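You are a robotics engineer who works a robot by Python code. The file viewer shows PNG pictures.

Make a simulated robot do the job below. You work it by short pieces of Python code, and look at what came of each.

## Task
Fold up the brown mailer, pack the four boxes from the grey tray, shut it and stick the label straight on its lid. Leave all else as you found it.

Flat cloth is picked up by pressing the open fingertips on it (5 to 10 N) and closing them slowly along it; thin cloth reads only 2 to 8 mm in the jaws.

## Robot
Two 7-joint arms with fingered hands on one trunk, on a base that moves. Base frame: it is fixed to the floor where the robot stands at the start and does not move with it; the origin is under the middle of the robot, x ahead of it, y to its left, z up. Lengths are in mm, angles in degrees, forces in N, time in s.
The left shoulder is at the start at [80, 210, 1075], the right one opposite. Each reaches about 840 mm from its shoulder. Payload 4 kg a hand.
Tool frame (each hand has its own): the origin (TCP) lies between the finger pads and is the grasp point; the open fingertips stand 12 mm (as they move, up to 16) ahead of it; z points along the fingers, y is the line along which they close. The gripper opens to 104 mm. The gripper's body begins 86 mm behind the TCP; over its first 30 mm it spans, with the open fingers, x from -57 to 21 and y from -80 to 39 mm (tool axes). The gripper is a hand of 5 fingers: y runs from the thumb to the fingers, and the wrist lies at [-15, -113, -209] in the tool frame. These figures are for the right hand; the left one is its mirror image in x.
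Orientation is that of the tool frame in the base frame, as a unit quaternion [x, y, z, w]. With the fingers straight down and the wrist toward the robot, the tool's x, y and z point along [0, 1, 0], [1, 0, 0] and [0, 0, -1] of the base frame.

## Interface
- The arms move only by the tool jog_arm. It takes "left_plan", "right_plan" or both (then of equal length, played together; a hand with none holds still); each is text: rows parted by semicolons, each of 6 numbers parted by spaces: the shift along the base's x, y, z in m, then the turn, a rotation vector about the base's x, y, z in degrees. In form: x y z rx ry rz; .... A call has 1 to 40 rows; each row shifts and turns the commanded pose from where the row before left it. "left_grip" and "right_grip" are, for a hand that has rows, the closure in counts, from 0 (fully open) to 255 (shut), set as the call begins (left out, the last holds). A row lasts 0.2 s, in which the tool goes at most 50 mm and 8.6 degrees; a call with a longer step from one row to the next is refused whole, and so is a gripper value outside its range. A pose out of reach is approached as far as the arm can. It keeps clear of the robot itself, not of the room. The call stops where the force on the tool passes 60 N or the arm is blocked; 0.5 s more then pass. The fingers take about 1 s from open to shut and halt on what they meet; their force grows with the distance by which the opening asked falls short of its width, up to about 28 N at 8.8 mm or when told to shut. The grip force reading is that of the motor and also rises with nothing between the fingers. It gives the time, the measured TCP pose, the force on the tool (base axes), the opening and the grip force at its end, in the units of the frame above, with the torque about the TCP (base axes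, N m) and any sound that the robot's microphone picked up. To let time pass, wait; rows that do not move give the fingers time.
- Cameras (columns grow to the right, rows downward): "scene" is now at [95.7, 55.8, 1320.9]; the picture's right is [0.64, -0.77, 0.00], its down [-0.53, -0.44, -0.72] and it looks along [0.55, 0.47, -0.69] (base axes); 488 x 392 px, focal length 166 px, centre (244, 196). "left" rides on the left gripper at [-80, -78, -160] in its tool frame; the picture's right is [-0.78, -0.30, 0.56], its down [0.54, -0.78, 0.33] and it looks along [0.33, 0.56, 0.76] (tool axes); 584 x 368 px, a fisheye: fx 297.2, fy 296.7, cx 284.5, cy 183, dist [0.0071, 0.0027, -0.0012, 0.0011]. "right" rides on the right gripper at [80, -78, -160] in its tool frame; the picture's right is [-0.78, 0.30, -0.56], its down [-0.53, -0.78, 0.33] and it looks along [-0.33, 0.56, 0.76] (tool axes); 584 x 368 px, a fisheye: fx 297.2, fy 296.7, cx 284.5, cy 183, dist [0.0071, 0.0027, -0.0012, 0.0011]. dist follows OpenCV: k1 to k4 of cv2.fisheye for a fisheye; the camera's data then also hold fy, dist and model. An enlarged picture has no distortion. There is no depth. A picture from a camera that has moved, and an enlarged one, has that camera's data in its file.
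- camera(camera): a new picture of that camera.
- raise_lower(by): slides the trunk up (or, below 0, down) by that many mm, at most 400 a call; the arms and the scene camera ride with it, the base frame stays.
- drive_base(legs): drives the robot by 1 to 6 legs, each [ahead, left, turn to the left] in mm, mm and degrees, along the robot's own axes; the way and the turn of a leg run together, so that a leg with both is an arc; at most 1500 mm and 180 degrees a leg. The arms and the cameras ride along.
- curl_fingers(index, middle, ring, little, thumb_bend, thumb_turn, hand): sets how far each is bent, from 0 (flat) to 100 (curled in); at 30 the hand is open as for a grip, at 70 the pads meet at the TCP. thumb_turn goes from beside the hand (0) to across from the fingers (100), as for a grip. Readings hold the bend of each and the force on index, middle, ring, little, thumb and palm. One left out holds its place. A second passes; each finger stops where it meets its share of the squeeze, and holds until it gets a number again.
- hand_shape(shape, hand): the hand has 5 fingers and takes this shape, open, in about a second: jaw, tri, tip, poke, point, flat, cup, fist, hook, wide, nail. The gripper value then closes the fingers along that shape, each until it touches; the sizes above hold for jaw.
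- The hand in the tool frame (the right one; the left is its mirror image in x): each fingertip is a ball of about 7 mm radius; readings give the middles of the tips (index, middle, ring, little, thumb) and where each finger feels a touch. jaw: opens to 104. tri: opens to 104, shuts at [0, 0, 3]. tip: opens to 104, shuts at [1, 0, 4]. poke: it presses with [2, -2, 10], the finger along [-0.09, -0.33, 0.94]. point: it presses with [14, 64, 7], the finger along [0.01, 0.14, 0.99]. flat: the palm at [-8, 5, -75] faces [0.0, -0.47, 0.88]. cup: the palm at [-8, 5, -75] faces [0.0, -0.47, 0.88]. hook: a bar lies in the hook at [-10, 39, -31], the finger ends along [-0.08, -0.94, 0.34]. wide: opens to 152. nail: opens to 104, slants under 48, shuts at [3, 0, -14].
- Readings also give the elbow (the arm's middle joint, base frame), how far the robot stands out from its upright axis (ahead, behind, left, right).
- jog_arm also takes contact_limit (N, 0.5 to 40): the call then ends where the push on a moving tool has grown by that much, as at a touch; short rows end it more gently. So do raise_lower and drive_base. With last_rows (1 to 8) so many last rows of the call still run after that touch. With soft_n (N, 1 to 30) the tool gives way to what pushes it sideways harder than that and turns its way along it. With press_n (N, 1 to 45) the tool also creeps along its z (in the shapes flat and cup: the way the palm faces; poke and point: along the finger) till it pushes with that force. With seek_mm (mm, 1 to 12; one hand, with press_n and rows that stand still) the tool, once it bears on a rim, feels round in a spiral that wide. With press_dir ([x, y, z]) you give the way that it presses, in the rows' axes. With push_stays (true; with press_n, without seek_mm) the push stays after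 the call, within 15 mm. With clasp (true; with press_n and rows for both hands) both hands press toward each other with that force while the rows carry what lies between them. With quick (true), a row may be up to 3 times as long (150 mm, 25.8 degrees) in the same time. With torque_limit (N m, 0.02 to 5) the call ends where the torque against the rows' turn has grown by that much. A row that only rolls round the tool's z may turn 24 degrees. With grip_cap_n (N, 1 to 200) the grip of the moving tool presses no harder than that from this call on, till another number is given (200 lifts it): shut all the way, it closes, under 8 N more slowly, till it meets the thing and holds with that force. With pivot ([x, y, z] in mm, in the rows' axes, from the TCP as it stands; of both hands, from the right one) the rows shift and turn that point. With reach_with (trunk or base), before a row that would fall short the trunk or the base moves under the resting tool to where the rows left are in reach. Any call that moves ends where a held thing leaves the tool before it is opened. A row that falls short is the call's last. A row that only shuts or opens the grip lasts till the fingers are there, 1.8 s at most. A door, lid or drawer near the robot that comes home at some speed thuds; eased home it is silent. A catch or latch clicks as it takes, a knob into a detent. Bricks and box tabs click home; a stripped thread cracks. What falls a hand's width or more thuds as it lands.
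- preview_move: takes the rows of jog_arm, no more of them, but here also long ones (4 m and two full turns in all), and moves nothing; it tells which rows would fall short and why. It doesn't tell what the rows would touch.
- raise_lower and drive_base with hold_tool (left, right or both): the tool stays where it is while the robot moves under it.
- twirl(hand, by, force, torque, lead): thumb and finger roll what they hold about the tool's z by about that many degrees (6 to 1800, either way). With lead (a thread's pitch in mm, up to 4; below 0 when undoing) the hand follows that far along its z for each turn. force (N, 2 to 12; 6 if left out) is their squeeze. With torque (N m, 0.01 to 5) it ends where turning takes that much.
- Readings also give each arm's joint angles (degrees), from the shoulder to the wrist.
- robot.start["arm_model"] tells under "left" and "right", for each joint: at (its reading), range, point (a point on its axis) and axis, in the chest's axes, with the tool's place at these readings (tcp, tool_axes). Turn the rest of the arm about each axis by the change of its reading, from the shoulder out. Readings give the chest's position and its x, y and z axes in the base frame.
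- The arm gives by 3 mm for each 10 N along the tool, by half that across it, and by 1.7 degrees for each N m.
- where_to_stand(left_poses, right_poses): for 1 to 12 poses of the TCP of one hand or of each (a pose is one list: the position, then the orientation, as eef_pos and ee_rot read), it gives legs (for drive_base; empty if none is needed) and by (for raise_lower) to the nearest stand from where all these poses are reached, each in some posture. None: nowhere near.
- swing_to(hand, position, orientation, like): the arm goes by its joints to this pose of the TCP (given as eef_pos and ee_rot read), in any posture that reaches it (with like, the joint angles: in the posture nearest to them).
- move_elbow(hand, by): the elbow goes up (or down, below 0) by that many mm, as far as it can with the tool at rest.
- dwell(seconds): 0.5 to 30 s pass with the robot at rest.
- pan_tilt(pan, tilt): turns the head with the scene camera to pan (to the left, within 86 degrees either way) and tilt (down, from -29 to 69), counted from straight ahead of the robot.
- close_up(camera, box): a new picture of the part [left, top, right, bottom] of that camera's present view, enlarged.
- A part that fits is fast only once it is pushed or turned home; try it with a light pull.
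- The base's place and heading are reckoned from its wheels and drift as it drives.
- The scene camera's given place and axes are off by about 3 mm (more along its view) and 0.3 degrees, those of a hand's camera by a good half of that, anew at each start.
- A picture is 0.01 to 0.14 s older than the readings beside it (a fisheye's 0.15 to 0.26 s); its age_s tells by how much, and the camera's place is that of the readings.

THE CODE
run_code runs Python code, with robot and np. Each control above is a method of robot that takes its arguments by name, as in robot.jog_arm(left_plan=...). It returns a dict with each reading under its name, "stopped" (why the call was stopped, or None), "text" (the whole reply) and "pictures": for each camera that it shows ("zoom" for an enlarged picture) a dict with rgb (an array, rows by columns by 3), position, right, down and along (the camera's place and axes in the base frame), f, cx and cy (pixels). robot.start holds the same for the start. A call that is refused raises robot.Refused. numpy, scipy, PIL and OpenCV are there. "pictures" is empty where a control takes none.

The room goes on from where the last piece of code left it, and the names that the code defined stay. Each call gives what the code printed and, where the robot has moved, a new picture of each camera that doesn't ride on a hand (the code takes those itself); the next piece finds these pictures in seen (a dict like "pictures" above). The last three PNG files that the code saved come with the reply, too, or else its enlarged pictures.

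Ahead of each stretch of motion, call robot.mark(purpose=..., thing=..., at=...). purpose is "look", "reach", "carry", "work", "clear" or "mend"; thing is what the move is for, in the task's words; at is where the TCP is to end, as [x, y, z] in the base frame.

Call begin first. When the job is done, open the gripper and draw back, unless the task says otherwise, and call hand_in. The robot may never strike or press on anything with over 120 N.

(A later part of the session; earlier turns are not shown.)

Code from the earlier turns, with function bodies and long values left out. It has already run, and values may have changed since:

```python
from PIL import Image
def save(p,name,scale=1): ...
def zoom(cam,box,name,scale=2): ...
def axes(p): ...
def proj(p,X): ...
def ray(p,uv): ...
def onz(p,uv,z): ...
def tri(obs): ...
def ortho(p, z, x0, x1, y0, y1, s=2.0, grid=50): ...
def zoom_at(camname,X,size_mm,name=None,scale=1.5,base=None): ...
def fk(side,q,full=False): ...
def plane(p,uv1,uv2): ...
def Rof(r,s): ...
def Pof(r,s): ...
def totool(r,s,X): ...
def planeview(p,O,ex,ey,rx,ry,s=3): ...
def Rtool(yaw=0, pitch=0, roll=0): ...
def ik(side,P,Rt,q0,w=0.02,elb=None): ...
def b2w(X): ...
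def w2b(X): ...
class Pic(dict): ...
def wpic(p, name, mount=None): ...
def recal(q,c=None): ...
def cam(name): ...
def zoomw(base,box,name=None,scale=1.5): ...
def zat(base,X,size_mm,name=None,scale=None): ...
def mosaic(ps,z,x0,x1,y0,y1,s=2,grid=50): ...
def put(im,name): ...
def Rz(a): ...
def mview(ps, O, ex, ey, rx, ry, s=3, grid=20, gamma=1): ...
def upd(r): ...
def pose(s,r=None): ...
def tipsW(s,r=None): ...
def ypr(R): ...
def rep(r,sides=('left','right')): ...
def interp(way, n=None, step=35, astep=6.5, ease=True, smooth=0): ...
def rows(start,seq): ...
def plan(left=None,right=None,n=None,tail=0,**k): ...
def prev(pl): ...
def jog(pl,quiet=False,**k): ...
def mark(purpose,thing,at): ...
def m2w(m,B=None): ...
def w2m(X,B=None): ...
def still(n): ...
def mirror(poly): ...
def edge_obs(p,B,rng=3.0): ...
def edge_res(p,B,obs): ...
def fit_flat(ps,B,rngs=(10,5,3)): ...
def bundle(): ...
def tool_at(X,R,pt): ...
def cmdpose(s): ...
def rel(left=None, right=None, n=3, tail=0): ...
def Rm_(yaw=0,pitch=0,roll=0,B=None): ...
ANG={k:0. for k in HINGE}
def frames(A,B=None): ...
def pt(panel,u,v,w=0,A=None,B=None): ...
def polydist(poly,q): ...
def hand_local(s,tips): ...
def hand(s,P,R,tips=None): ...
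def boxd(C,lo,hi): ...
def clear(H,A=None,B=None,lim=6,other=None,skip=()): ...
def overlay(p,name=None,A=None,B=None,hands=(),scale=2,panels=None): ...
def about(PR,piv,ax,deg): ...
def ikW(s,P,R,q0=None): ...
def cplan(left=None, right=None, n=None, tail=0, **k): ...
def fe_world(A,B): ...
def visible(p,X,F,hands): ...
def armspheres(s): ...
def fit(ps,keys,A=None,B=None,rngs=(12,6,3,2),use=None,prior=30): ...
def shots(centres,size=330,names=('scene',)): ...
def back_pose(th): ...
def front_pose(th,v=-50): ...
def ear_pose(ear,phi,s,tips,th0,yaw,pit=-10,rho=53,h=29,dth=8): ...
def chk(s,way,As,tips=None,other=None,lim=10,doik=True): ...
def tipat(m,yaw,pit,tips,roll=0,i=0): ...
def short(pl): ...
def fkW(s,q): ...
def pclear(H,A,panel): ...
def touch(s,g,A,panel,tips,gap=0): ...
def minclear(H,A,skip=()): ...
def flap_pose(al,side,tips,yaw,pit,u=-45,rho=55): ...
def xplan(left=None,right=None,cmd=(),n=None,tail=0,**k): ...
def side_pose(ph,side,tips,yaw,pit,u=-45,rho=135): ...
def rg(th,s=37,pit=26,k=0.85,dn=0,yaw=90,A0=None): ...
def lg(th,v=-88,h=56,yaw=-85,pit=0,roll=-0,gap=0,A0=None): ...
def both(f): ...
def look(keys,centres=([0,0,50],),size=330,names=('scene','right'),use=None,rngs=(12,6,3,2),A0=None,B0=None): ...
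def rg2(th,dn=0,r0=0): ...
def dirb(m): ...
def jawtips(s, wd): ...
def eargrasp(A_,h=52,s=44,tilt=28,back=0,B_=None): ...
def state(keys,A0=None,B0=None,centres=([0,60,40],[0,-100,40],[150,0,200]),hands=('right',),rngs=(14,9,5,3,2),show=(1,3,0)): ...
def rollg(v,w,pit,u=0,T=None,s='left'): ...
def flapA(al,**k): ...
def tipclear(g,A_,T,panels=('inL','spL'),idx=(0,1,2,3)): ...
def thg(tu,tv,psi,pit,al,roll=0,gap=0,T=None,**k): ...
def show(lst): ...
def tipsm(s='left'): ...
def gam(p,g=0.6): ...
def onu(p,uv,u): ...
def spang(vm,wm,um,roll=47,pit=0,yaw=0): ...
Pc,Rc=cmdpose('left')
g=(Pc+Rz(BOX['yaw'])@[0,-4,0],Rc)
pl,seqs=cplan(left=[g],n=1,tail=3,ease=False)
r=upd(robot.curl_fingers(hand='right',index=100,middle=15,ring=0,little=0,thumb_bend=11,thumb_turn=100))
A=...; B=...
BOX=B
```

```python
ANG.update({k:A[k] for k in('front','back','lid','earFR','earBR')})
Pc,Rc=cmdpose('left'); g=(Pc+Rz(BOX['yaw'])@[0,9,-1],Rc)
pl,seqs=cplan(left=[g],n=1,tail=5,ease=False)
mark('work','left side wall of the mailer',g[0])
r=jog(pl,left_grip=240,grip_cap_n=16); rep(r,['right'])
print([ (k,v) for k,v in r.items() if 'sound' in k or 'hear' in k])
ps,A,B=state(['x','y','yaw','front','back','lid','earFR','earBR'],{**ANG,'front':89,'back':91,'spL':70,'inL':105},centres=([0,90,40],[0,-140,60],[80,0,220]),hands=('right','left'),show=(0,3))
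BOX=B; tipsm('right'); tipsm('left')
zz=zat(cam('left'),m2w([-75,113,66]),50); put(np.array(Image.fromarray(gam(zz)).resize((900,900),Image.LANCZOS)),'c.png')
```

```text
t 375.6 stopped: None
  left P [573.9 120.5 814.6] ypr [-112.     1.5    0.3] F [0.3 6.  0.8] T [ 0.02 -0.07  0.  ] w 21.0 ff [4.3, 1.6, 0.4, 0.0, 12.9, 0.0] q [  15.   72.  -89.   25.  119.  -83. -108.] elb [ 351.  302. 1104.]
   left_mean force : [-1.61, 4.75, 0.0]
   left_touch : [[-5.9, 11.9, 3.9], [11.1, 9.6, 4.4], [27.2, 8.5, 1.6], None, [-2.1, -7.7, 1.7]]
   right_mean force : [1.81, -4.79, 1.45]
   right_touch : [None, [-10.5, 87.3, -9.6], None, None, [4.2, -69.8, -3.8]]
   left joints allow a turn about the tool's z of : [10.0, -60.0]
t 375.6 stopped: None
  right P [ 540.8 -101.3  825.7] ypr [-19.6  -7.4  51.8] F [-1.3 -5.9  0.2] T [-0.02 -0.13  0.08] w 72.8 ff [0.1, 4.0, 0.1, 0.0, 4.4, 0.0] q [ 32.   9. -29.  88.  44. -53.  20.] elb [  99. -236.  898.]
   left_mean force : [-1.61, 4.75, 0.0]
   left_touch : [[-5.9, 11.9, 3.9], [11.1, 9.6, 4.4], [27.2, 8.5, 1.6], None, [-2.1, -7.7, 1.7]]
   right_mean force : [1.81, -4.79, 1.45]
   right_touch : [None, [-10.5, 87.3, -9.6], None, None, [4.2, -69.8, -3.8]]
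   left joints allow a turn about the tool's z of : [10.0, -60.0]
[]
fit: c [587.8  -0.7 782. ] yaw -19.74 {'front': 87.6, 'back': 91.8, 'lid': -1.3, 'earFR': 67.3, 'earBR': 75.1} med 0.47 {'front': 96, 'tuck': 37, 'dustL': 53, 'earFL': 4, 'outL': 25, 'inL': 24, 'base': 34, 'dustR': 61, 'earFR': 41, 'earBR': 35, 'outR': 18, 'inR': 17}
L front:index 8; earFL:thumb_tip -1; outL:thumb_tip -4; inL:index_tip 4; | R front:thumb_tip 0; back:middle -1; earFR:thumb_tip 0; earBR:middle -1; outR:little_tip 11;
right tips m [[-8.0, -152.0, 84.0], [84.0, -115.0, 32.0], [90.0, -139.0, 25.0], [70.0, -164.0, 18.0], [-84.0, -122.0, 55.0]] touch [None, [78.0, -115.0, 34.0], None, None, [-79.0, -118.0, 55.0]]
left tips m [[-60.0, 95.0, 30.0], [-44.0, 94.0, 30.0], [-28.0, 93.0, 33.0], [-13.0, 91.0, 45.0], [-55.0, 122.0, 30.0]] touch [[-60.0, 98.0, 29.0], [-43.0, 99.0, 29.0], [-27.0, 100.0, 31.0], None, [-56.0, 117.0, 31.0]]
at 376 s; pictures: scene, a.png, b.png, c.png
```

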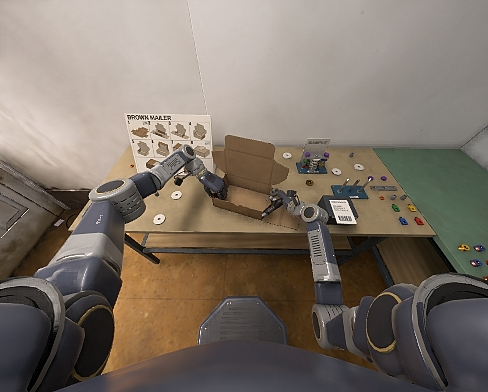

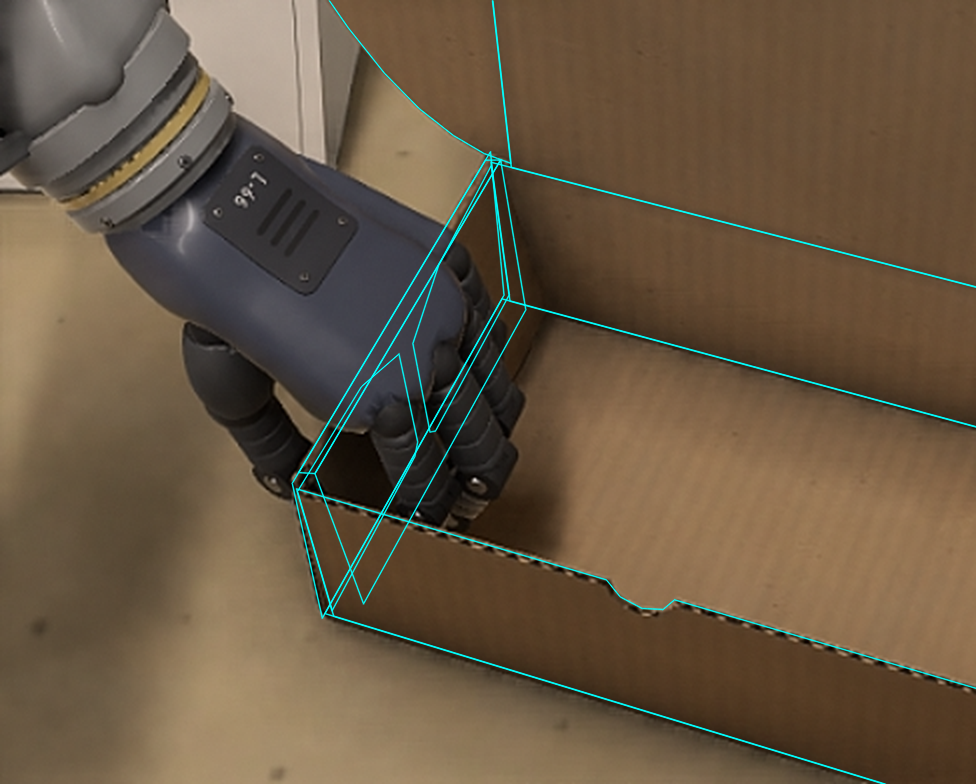

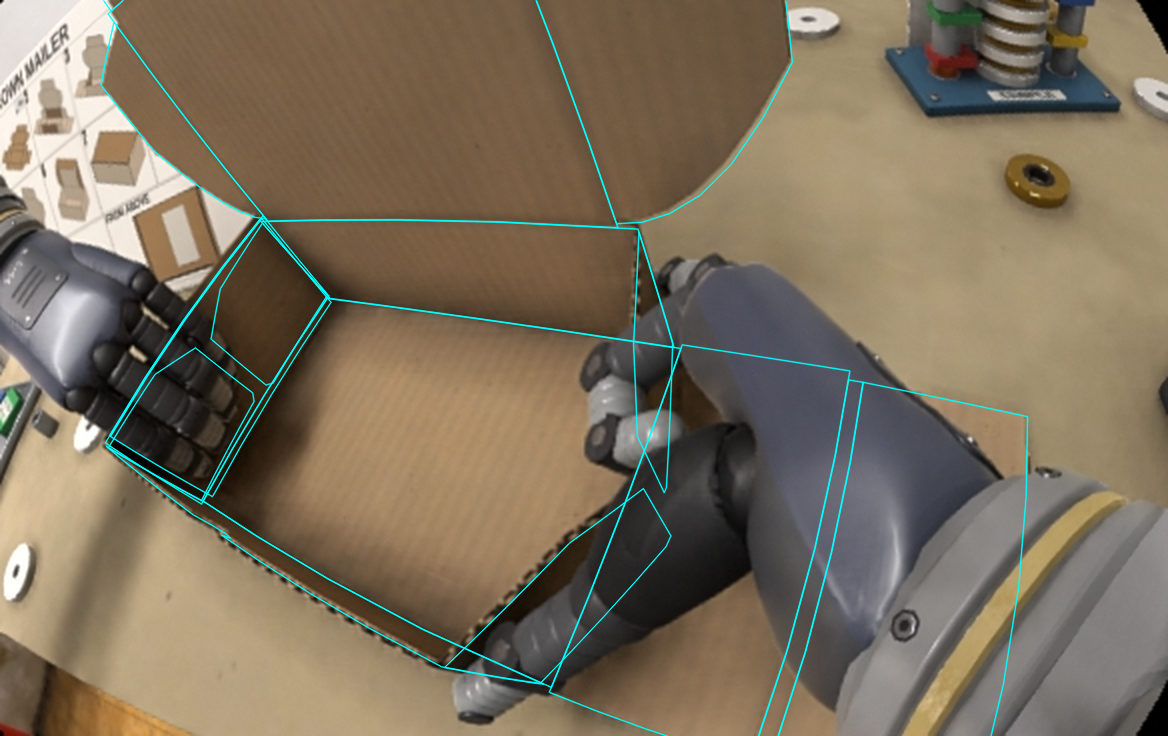

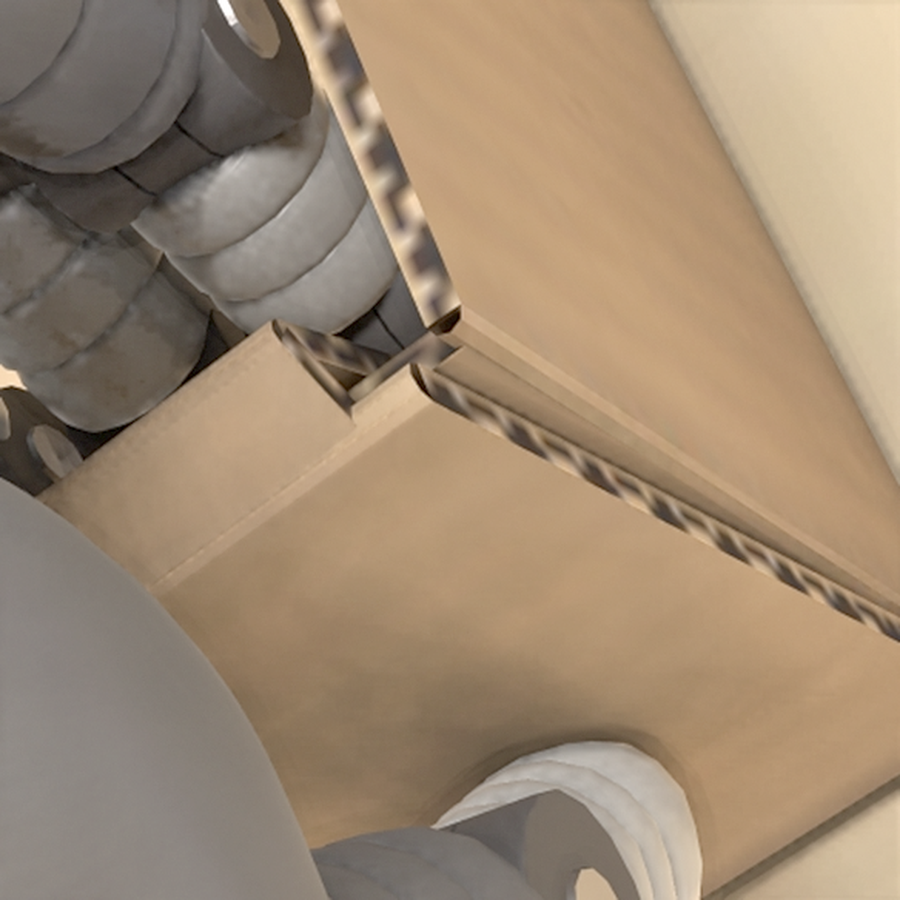

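```python
ANG.update({k:A[k] for k in('front','back','lid','earFR','earBR')})
Pc,Rc=cmdpose('left'); g=(Pc+Rz(BOX['yaw'])@[0,6,0],Rc)
pl,seqs=cplan(left=[g],n=1,tail=5,ease=False)
r=jog(pl,left_grip=255,grip_cap_n=200); rep(r,['right'])
print(r['left_grip_force'],[l for l in r['text'].split('\n') if 'sound' in l or 'click' in l])
ps,A,B=state(['x','y','yaw','front','back','lid','earFR','earBR'],{**ANG,'spL':70,'inL':105},centres=([0,90,40],[0,-140,60],[80,0,220]),hands=('right','left'),show=(0,3))
BOX=B; tipsm('right'); tipsm('left')
zz=zat(cam('left'),m2w([-75,113,66]),50); put(np.array(Image.fromarray(gam(zz)).resize((900,900),Image.LANCZOS)),'c.png')
```

```text
t 376.9 stopped: None
  left P [575.4 125.5 814.6] ypr [-112.1    1.4    0.2] F [1.2 4.4 0.5] T [ 0.03  0.01 -0.04] w 14.9 ff [10.0, 4.9, 2.3, 0.0, 22.7, 0.1] q [  15.   72.  -89.   24.  119.  -84. -109.] elb [ 351.  302. 1104.]
   left_mean force : [-1.29, 4.71, -0.03]
   left_touch : [[-7.1, 9.5, 3.4], [11.8, 7.5, 4.2], [27.0, 7.2, -0.4], None, [-1.2, -4.3, 0.2]]
   right_mean force : [1.23, -5.18, 1.33]
   right_touch : [None, [-11.1, 86.2, -9.9], None, None, [6.4, -70.2, -3.7]]
   left joints allow a turn about the tool's z of : [10.0, -60.0]
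t 376.9 stopped: None
  right P [ 540.1 -100.2  826.3] ypr [-19.6  -7.6  51.9] F [-1.1 -5.2  1.4] T [-0.03 -0.09  0.05] w 72.8 ff [0.1, 3.8, 0.0, 0.0, 4.1, 0.0] q [ 32.   9. -29.  88.  44. -53.  20.] elb [  99. -236.  898.]
   left_mean force : [-1.29, 4.71, -0.03]
   left_touch : [[-7.1, 9.5, 3.4], [11.8, 7.5, 4.2], [27.0, 7.2, -0.4], None, [-1.2, -4.3, 0.2]]
   right_mean force : [1.23, -5.18, 1.33]
   right_touch : [None, [-11.1, 86.2, -9.9], None, None, [6.4, -70.2, -3.7]]
   left joints allow a turn about the tool's z of : [10.0, -60.0]
27.8 []
fit: c [588.4   0.4 782. ] yaw -19.85 {'front': 88.4, 'back': 91.6, 'lid': -1.7, 'earFR': 67.8, 'earBR': 73.7} med 0.42 {'front': 96, 'tuck': 37, 'dustL': 53, 'earFL': 2, 'outL': 23, 'inL': 35, 'base': 34, 'dustR': 66, 'earFR': 42, 'earBR': 32, 'outR': 18, 'inR': 21}
L front:index 5; earFL:thumb_tip -1; outL:thumb_tip -4; inL:index_tip -1; | R front:thumb_tip 2; back:middle -1; earFR:thumb_tip 2; earBR:middle -1; outR:little_tip 11;
right tips m [[-8.0, -153.0, 85.0], [83.0, -115.0, 32.0], [90.0, -139.0, 25.0], [70.0, -164.0, 18.0], [-85.0, -122.0, 56.0]] touch [None, [76.0, -116.0, 35.0], None, None, [-80.0, -117.0, 57.0]]
left tips m [[-62.0, 101.0, 30.0], [-44.0, 100.0, 30.0], [-28.0, 101.0, 34.0], [-13.0, 98.0, 45.0], [-56.0, 122.0, 31.0]] touch [[-62.0, 104.0, 29.0], [-43.0, 105.0, 29.0], [-28.0, 105.0, 33.0], None, [-56.0, 118.0, 32.0]]
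at 377 s; pictures: scene, a.png, b.png, c.png
```

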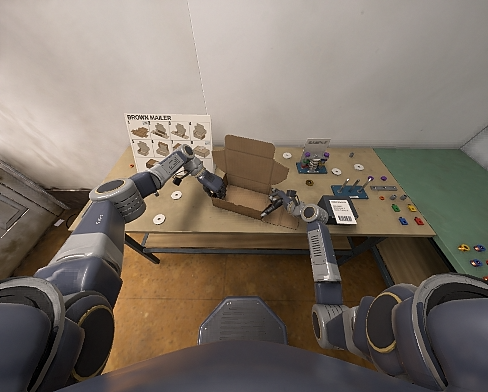

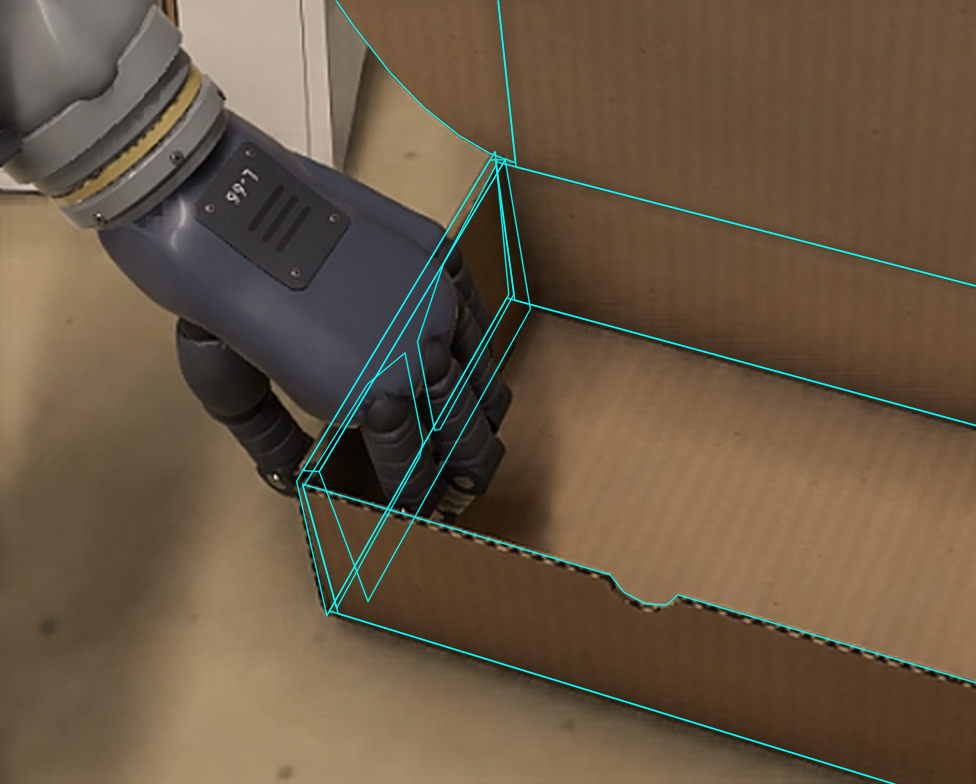

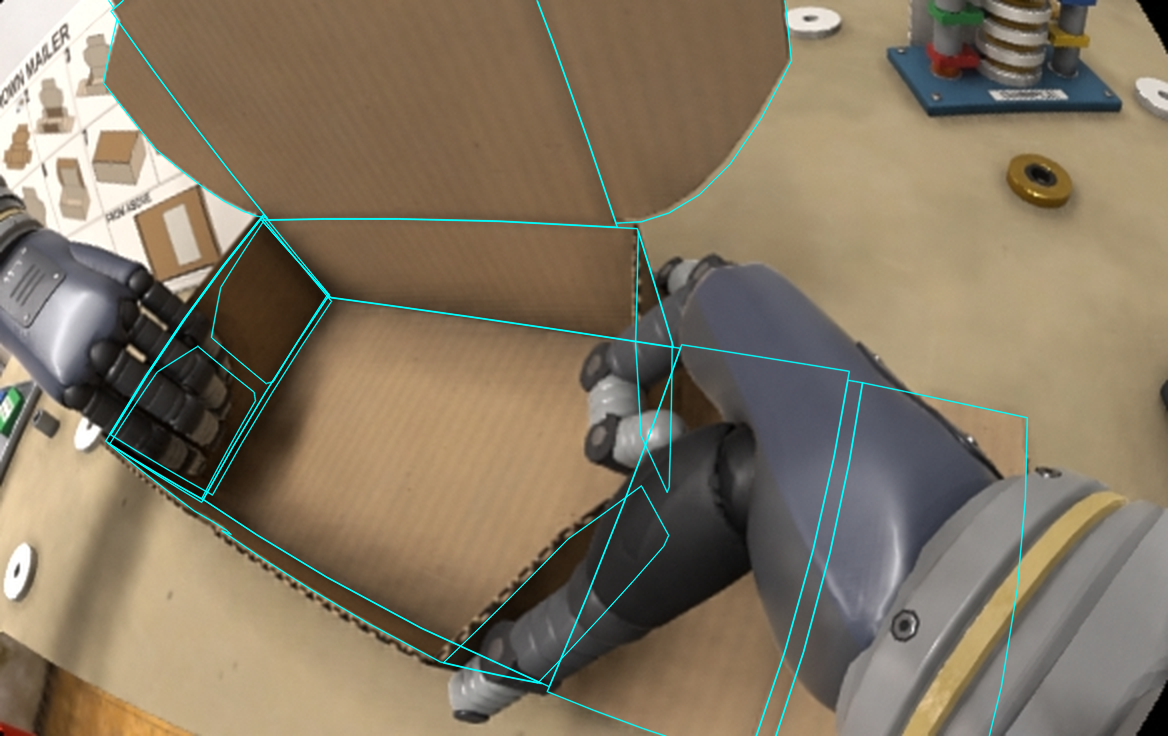

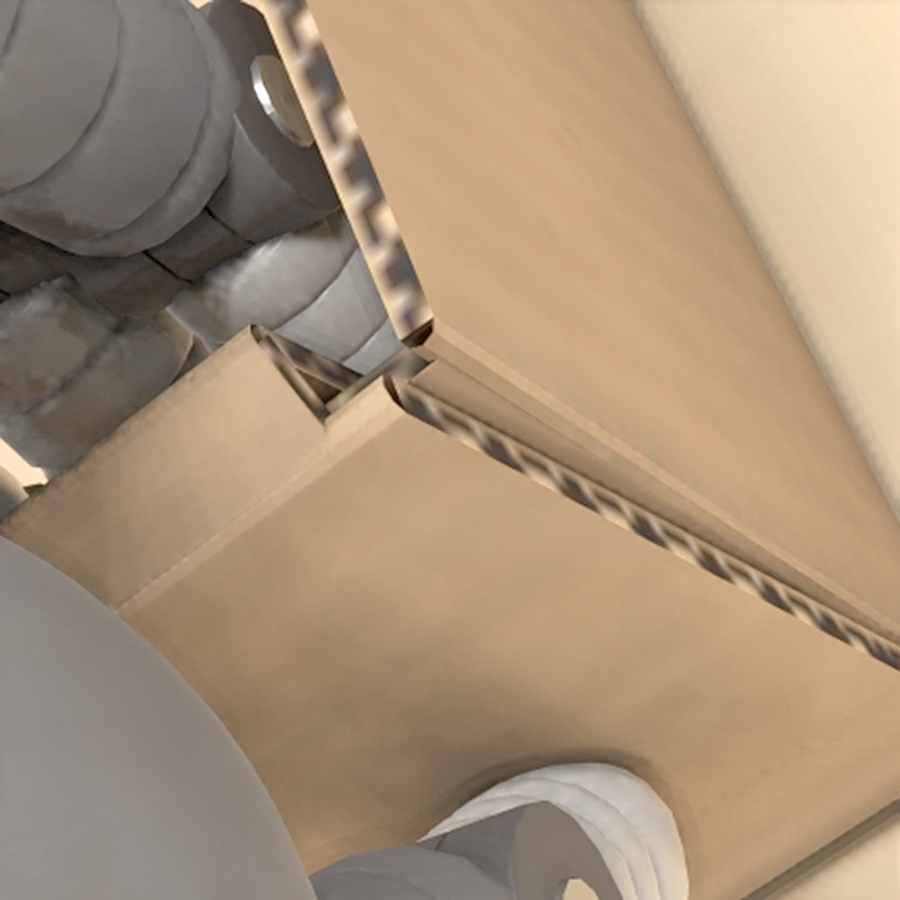

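```python
ANG.update({k:A[k] for k in('front','back','lid','earFR','earBR')}); ANG.update(spL=44,inL=129,outL=91.5)
bs=cam('scene'); br=cam('right')
z1=zat(br,m2w([38,105,8]),90); z2=zat(bs,m2w([50,108,25]),110); z3=zat(br,m2w([60,110,60]),80)
put(np.array(Image.fromarray(gam(z1,0.45)).resize((1000,1000),Image.LANCZOS)),'a.png')
put(np.array(Image.fromarray(gam(z2,0.45)).resize((1000,803),Image.LANCZOS)),'b.png')
put(np.array(Image.fromarray(gam(z3,0.45)).resize((1000,1000),Image.LANCZOS)),'c.png')
```

```text
at 377 s; pictures: a.png, b.png, c.png
```

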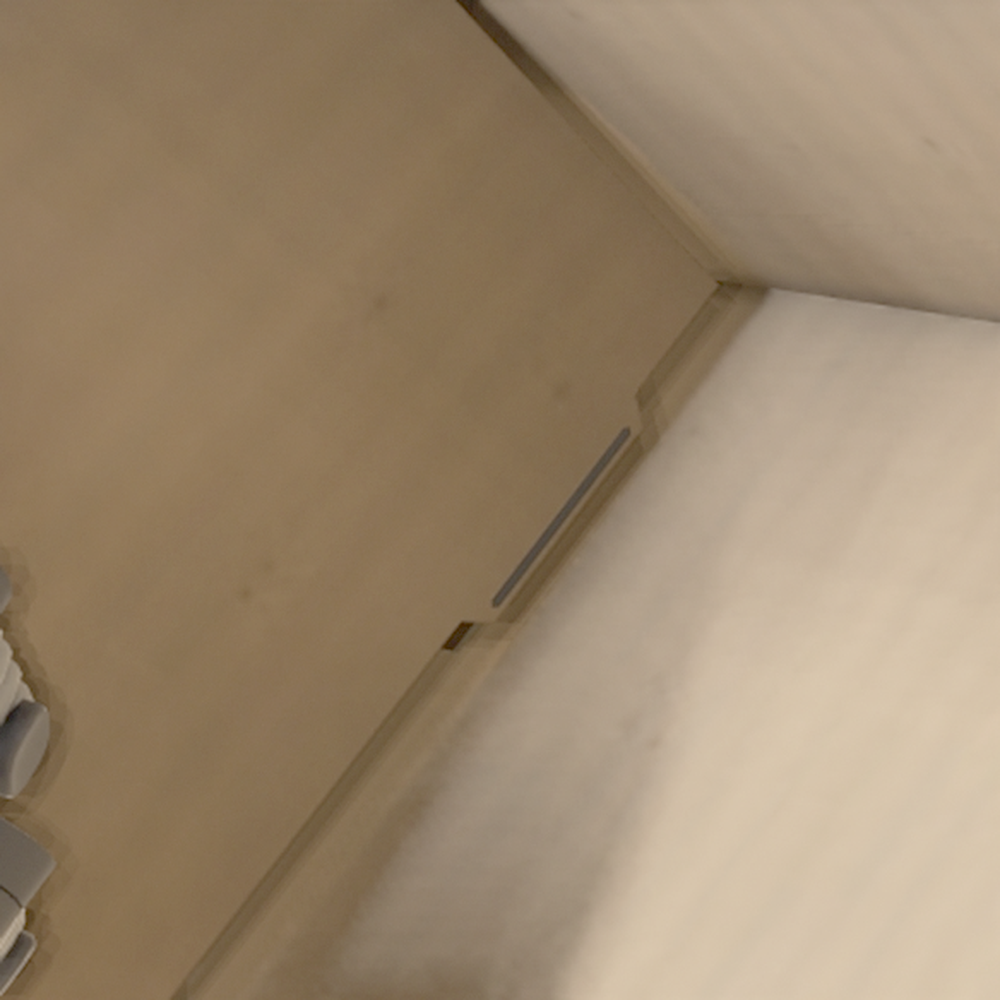

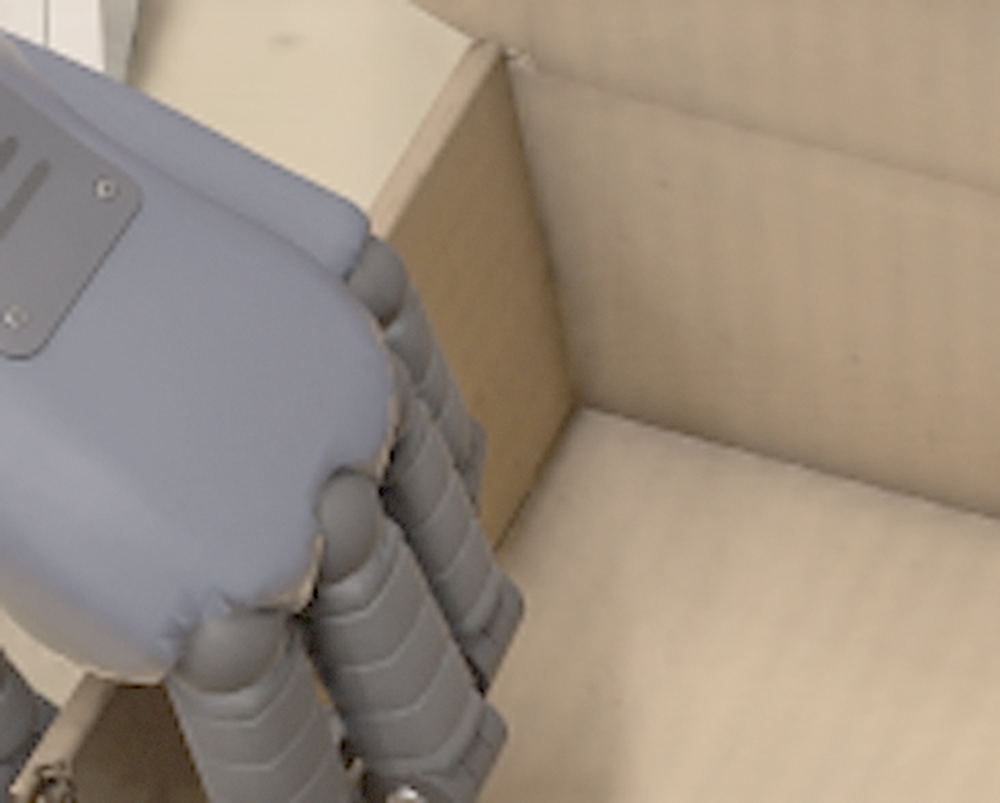

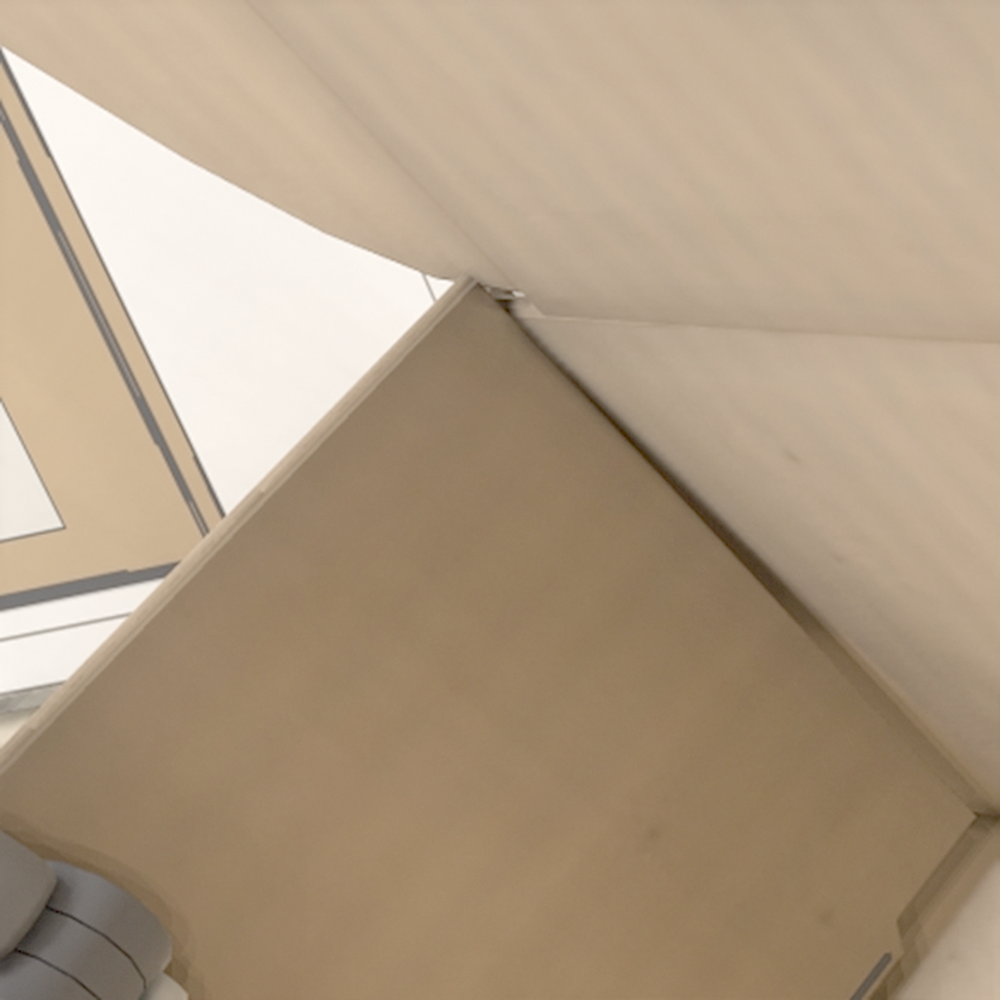

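```python
Rb=Rz(BOX['yaw'])
Pc,Rc=cmdpose('left'); g=(Pc+Rb@[0,-3,-13],Rc)
pl,seqs=cplan(left=[g],n=3,ease=False); pl={'left_plan':still(1)+'; '+pl['left_plan']}
r=jog(pl,left_grip=200); tipsm('left')
Pc,Rc=cmdpose('left'); g=(Pc+Rb@[0,8,0],Rc)
pl,seqs=cplan(left=[g],n=1,tail=6,ease=False)
r=jog(pl,left_grip=255); rep(r,['right'])
ps,A,B=state(['x','y','yaw','front','back','lid','earFR','earBR'],{**ANG,'spL':70,'inL':108},centres=([0,90,40],[0,-140,60],[80,0,220]),hands=('right','left'),show=(3,))
BOX=B; tipsm('right'); tipsm('left')
zz=zat(cam('left'),m2w([-75,113,66]),50); put(np.array(Image.fromarray(gam(zz)).resize((900,900),Image.LANCZOS)),'b.png')
z1=zat(cam('right'),m2w([38,105,8]),90); put(np.array(Image.fromarray(gam(z1,0.45)).resize((900,900),Image.LANCZOS)),'c.png')
```

```text
t 378.5 stopped: stopped in row 4 (right hand): the held thing left the tool; the commanded pose is now the measured one
  left P [576.1 124.  811.1] ypr [-112.2    1.8    0.3] F [-0.3  4.  -0.9] T [-0.02  0.02  0.02] w 22.3 ff [0.4, 0.6, 0.5, 0.0, 4.1, 0.0] q [  14.   71.  -88.   23.  119.  -84. -110.] elb [ 351.  300. 1103.]
   left_touch : [[-5.7, 9.6, 5.5], [9.8, 10.1, 5.0], [26.6, 10.0, 0.2], None, [-0.6, -10.8, 1.7]]
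   right_touch : [[3.3, 27.6, -40.4], [-12.3, 77.9, -6.4], None, None, [4.6, -71.7, -1.0]]
   left joints allow a turn about the tool's z of : [10.0, -60.0]
   stopped in row 4 (right hand) : the held thing left the tool; the commanded pose is now the measured one
left tips m [[-60.0, 95.0, 27.0], [-44.0, 94.0, 26.0], [-28.0, 95.0, 29.0], [-13.0, 95.0, 42.0], [-53.0, 129.0, 27.0]] touch [[-60.0, 103.0, 24.0], [-44.0, 101.0, 24.0], [-27.0, 101.0, 29.0], None, [-54.0, 123.0, 27.0]]
t 380.1 stopped: None
  left P [576.9 133.  811.3] ypr [-112.4    1.6    0.3] F [ 0.4  2.4 -0.5] T [ 0.05  0.03 -0.11] w 14.1 ff [9.6, 6.4, 2.7, 0.2, 21.9, 0.1] q [  14.   71.  -88.   21.  119.  -85. -111.] elb [ 351.  300. 1103.]
   left_mean force : [-0.49, 2.51, -0.2]
   left_touch : [[-6.8, 8.2, 1.8], [10.9, 8.3, 3.3], [27.6, 7.7, -1.1], None, [-0.8, -3.9, 0.6]]
   right_mean force : [0.73, -2.54, 0.14]
   right_touch : [[1.6, 25.3, -43.1], [-12.6, 74.9, -2.4], None, None, [13.0, -73.7, 0.5]]
   left joints allow a turn about the tool's z of : [10.0, -60.0]
t 380.1 stopped: None
  right P [ 541.3 -100.   826.3] ypr [-19.5  -7.5  51.8] F [-0.6 -2.9 -0.5] T [-0.01 -0.09  0.17] w 73.3 ff [0.3, 1.7, 0.1, 0.1, 2.6, 0.0] q [ 32.   9. -29.  88.  44. -53.  20.] elb [ 103. -232.  901.]
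   left_mean force : [-0.49, 2.51, -0.2]
   left_touch : [[-6.8, 8.2, 1.8], [10.9, 8.3, 3.3], [27.6, 7.7, -1.1], None, [-0.8, -3.9, 0.6]]
   right_mean force : [0.73, -2.54, 0.14]
   right_touch : [[1.6, 25.3, -43.1], [-12.6, 74.9, -2.4], None, None, [13.0, -73.7, 0.5]]
   left joints allow a turn about the tool's z of : [10.0, -60.0]
fit: c [582.    5.6 782. ] yaw -22.56 {'front': 92.5, 'back': 91.0, 'lid': -1.7, 'earFR': 63.0, 'earBR': 61.3} med 0.58 {'front': 93, 'tuck': 38, 'dustL': 53, 'earFL': 1, 'outL': 24, 'inL': 35, 'base': 40, 'dustR': 64, 'earFR': 14, 'earBR': 31, 'outR': 18, 'inR': 16}
L front:index 3; earFL:thumb_tip 0; earBL:little_tip 11; outL:thumb_tip -2; spL:little 8; inL:index_tip -3; | R front:thumb_tip -0; back:middle_tip -0; earFR:thumb_tip -4; earBR:index -3;
right tips m [[9.0, -155.0, 83.0], [83.0, -110.0, 30.0], [105.0, -136.0, 25.0], [86.0, -162.0, 18.0], [-70.0, -122.0, 59.0]] touch [[35.0, -141.0, 70.0], [78.0, -111.0, 30.0], None, None, [-70.0, -116.0, 60.0]]
left tips m [[-60.0, 104.0, 28.0], [-43.0, 103.0, 27.0], [-27.0, 102.0, 30.0], [-12.0, 103.0, 42.0], [-55.0, 124.0, 28.0]] touch [[-60.0, 107.0, 28.0], [-43.0, 107.0, 26.0], [-26.0, 108.0, 31.0], None, [-54.0, 120.0, 29.0]]
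at 380 s; pictures: scene, a.png, b.png, c.png
```

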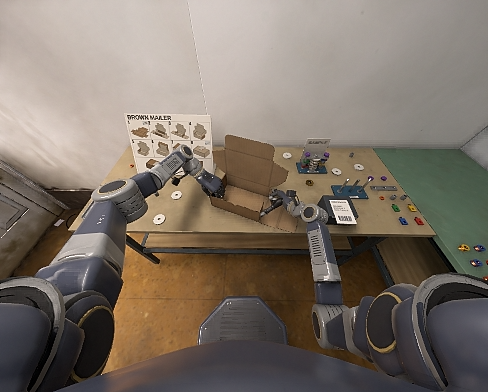

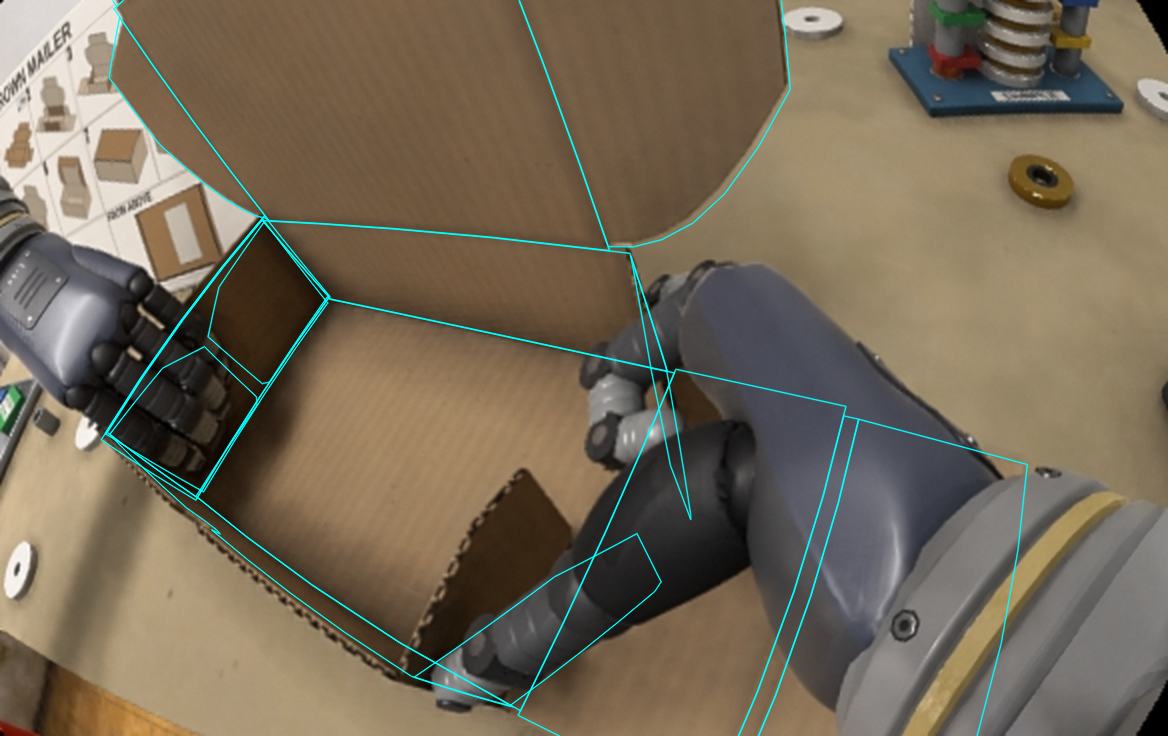

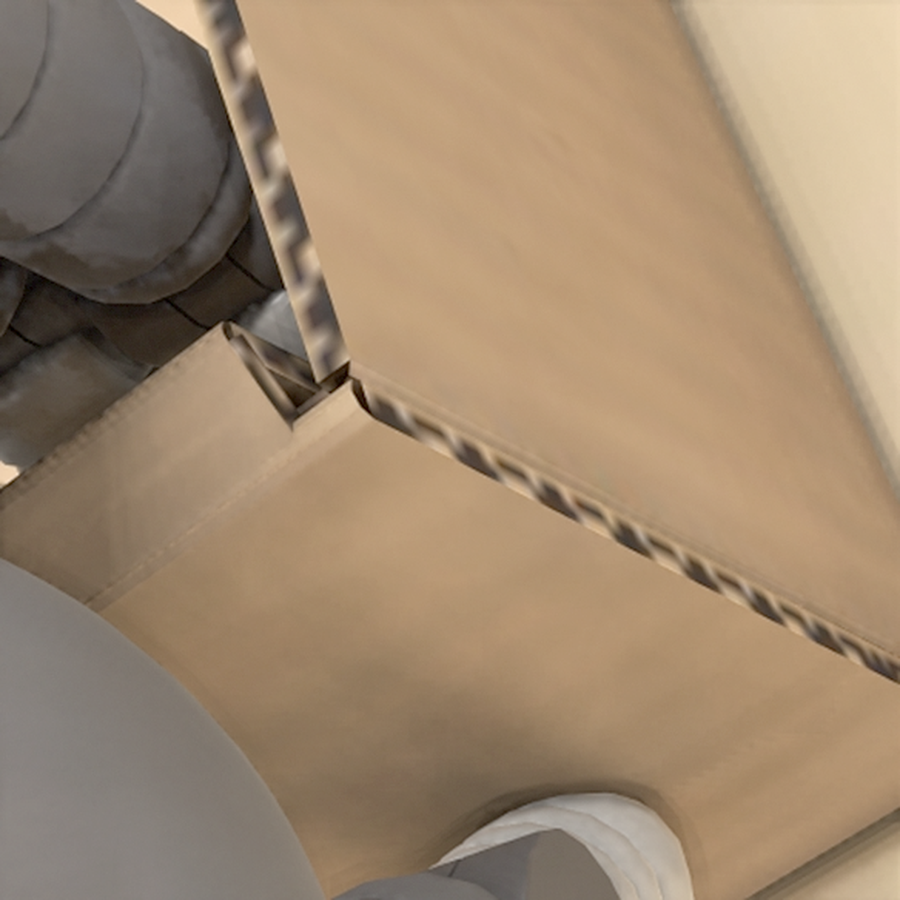

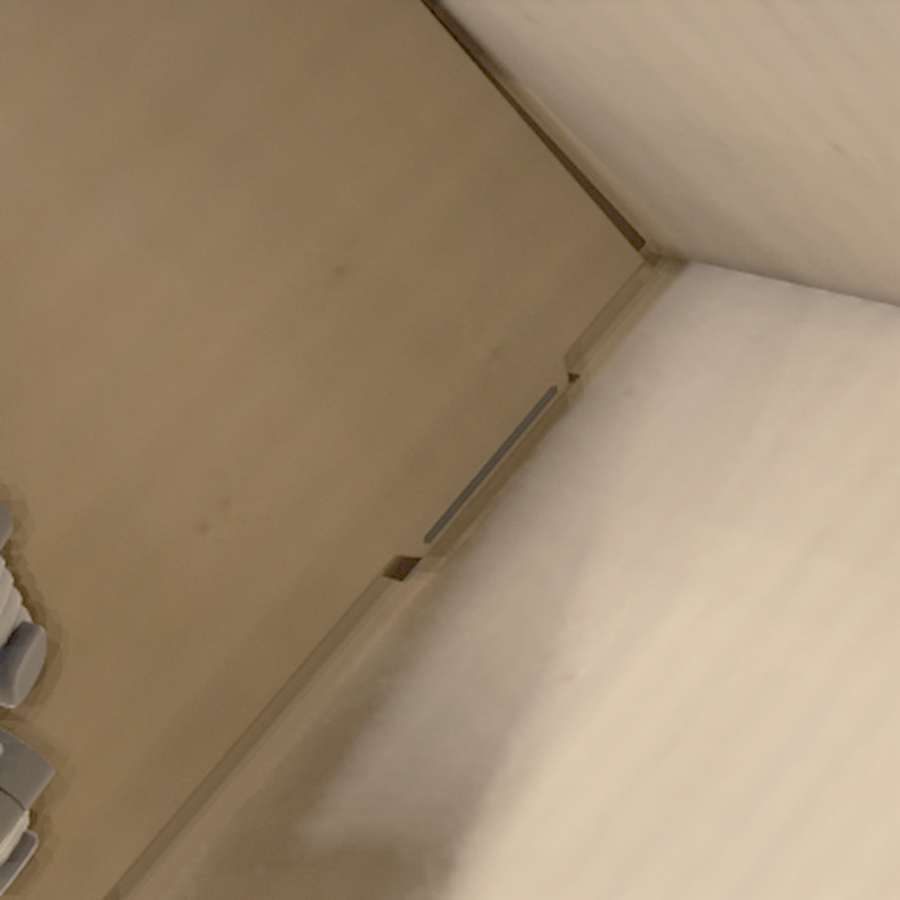

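```python
ANG.update({k:A[k] for k in('front','back','lid','earBR')}); ANG['earFR']=88
Rb=Rz(BOX['yaw'])
Pc,Rc=cmdpose('left'); g=(Pc+Rb@[3,-3,-11],Rc)
pl,seqs=cplan(left=[g],n=3,ease=False)
r=jog(pl,left_grip=205); tipsm('left')
Pc,Rc=cmdpose('left'); g=(Pc+Rb@[0,4,0],Rc)
pl,seqs=cplan(left=[g],n=1,tail=6,ease=False)
r=jog(pl,left_grip=255); rep(r,['right'])
ps,A,B=state(['x','y','yaw','front','back','lid','earFR','earBR'],{**ANG,'spL':70,'inL':108},centres=([0,90,40],[0,-140,60],[80,0,220]),hands=('right','left'),show=(3,))
BOX=B; tipsm('right'); tipsm('left')
zz=zat(cam('left'),m2w([-75,113,66]),50); put(np.array(Image.fromarray(gam(zz)).resize((900,900),Image.LANCZOS)),'b.png')
z1=zat(cam('right'),m2w([38,105,8]),90); put(np.array(Image.fromarray(gam(z1,0.45)).resize((900,900),Image.LANCZOS)),'c.png')
```

```text
t 381.2 stopped: None
  left P [580.  128.9 801. ] ypr [-112.1    1.8    0.3] F [0.3 2.6 3.6] T [ 0.03  0.01 -0.03] w 22.7 ff [0.5, 0.6, 0.2, 0.0, 3.3, 0.0] q [  11.   70.  -87.   17.  119.  -85. -113.] elb [ 353.  288. 1099.]
   left_touch : [[-5.5, 9.4, 4.5], [10.9, 9.7, 2.9], None, None, [-0.7, -9.0, 1.8]]
   right_touch : [None, [-11.3, 72.7, 1.1], None, None, [20.2, -73.3, 0.6]]
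   left joints allow a turn about the tool's z of : [0.0, -60.0]
left tips m [[-55.0, 97.0, 17.0], [-38.0, 97.0, 15.0], [-22.0, 97.0, 19.0], [-6.0, 98.0, 32.0], [-51.0, 128.0, 17.0]] touch [[-54.0, 103.0, 15.0], [-38.0, 103.0, 16.0], None, None, [-50.0, 122.0, 17.0]]
t 382.8 stopped: None
  left P [581.2 130.2 799.5] ypr [-112.5    1.6    0.1] F [ 0.5  2.7 -1. ] T [ 0.04  0.06 -0.19] w 13.3 ff [9.3, 6.0, 2.8, 2.0, 22.0, 0.0] q [  10.   71.  -87.   14.  119.  -86. -115.] elb [ 355.  284. 1097.]
   left_mean force : [-0.88, 1.97, 0.01]
   left_touch : [[-4.8, 6.1, 1.9], [11.3, 5.5, 1.3], [27.5, 7.5, -0.1], [42.8, 8.1, -11.8], [-1.4, -2.4, 0.5]]
   right_mean force : [0.6, -2.13, 0.24]
   right_touch : [None, [-10.2, 71.2, 2.1], None, None, [20.1, -75.8, 0.4]]
   left joints allow a turn about the tool's z of : [0.0, -60.0]
t 382.8 stopped: None
  right P [540.8 -98.8 825.9] ypr [-19.9  -7.8  51.9] F [-0.  -2.6  0.9] T [-0.01 -0.02  0.09] w 71.2 ff [0.1, 0.6, 0.0, 0.0, 1.6, 0.0] q [ 32.   9. -29.  88.  44. -52.  20.] elb [ 103. -232.  901.]
   left_mean force : [-0.88, 1.97, 0.01]
   left_touch : [[-4.8, 6.1, 1.9], [11.3, 5.5, 1.3], [27.5, 7.5, -0.1], [42.8, 8.1, -11.8], [-1.4, -2.4, 0.5]]
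   right_mean force : [0.6, -2.13, 0.24]
   right_touch : [None, [-10.2, 71.2, 2.1], None, None, [20.1, -75.8, 0.4]]
   left joints allow a turn about the tool's z of : [0.0, -60.0]
fit: c [579.6   5.6 782. ] yaw -24.35 {'front': 86.1, 'back': 91.3, 'lid': -0.8, 'earFR': 88.5, 'earBR': 59.4} med 0.49 {'front': 95, 'tuck': 37, 'dustL': 53, 'earFL': 6, 'outL': 21, 'inL': 37, 'base': 34, 'dustR': 60, 'earFR': 25, 'earBR': 26, 'outR': 18, 'inR': 18}
L base:middle_tip 8; earFL:thumb_tip -1; earBL:little_tip 7; outL:thumb_tip -4; spL:little 4; inL:index_tip -2; table:middle_tip 10; | R front:thumb_tip 7; back:middle_tip 0; earFR:thumb_tip -6; earBR:index -4; table:little_tip 12;
right tips m [[12.0, -152.0, 83.0], [84.0, -104.0, 29.0], [110.0, -131.0, 24.0], [92.0, -158.0, 18.0], [-65.0, -118.0, 66.0]] touch [None, [78.0, -103.0, 29.0], None, None, [-68.0, -112.0, 66.0]]
left tips m [[-54.0, 104.0, 16.0], [-39.0, 103.0, 15.0], [-22.0, 103.0, 18.0], [-7.0, 103.0, 30.0], [-51.0, 123.0, 17.0]] touch [[-54.0, 108.0, 16.0], [-38.0, 109.0, 16.0], [-22.0, 108.0, 18.0], [-7.0, 108.0, 30.0], [-51.0, 116.0, 17.0]]
at 383 s; pictures: scene, a.png, b.png, c.png
```

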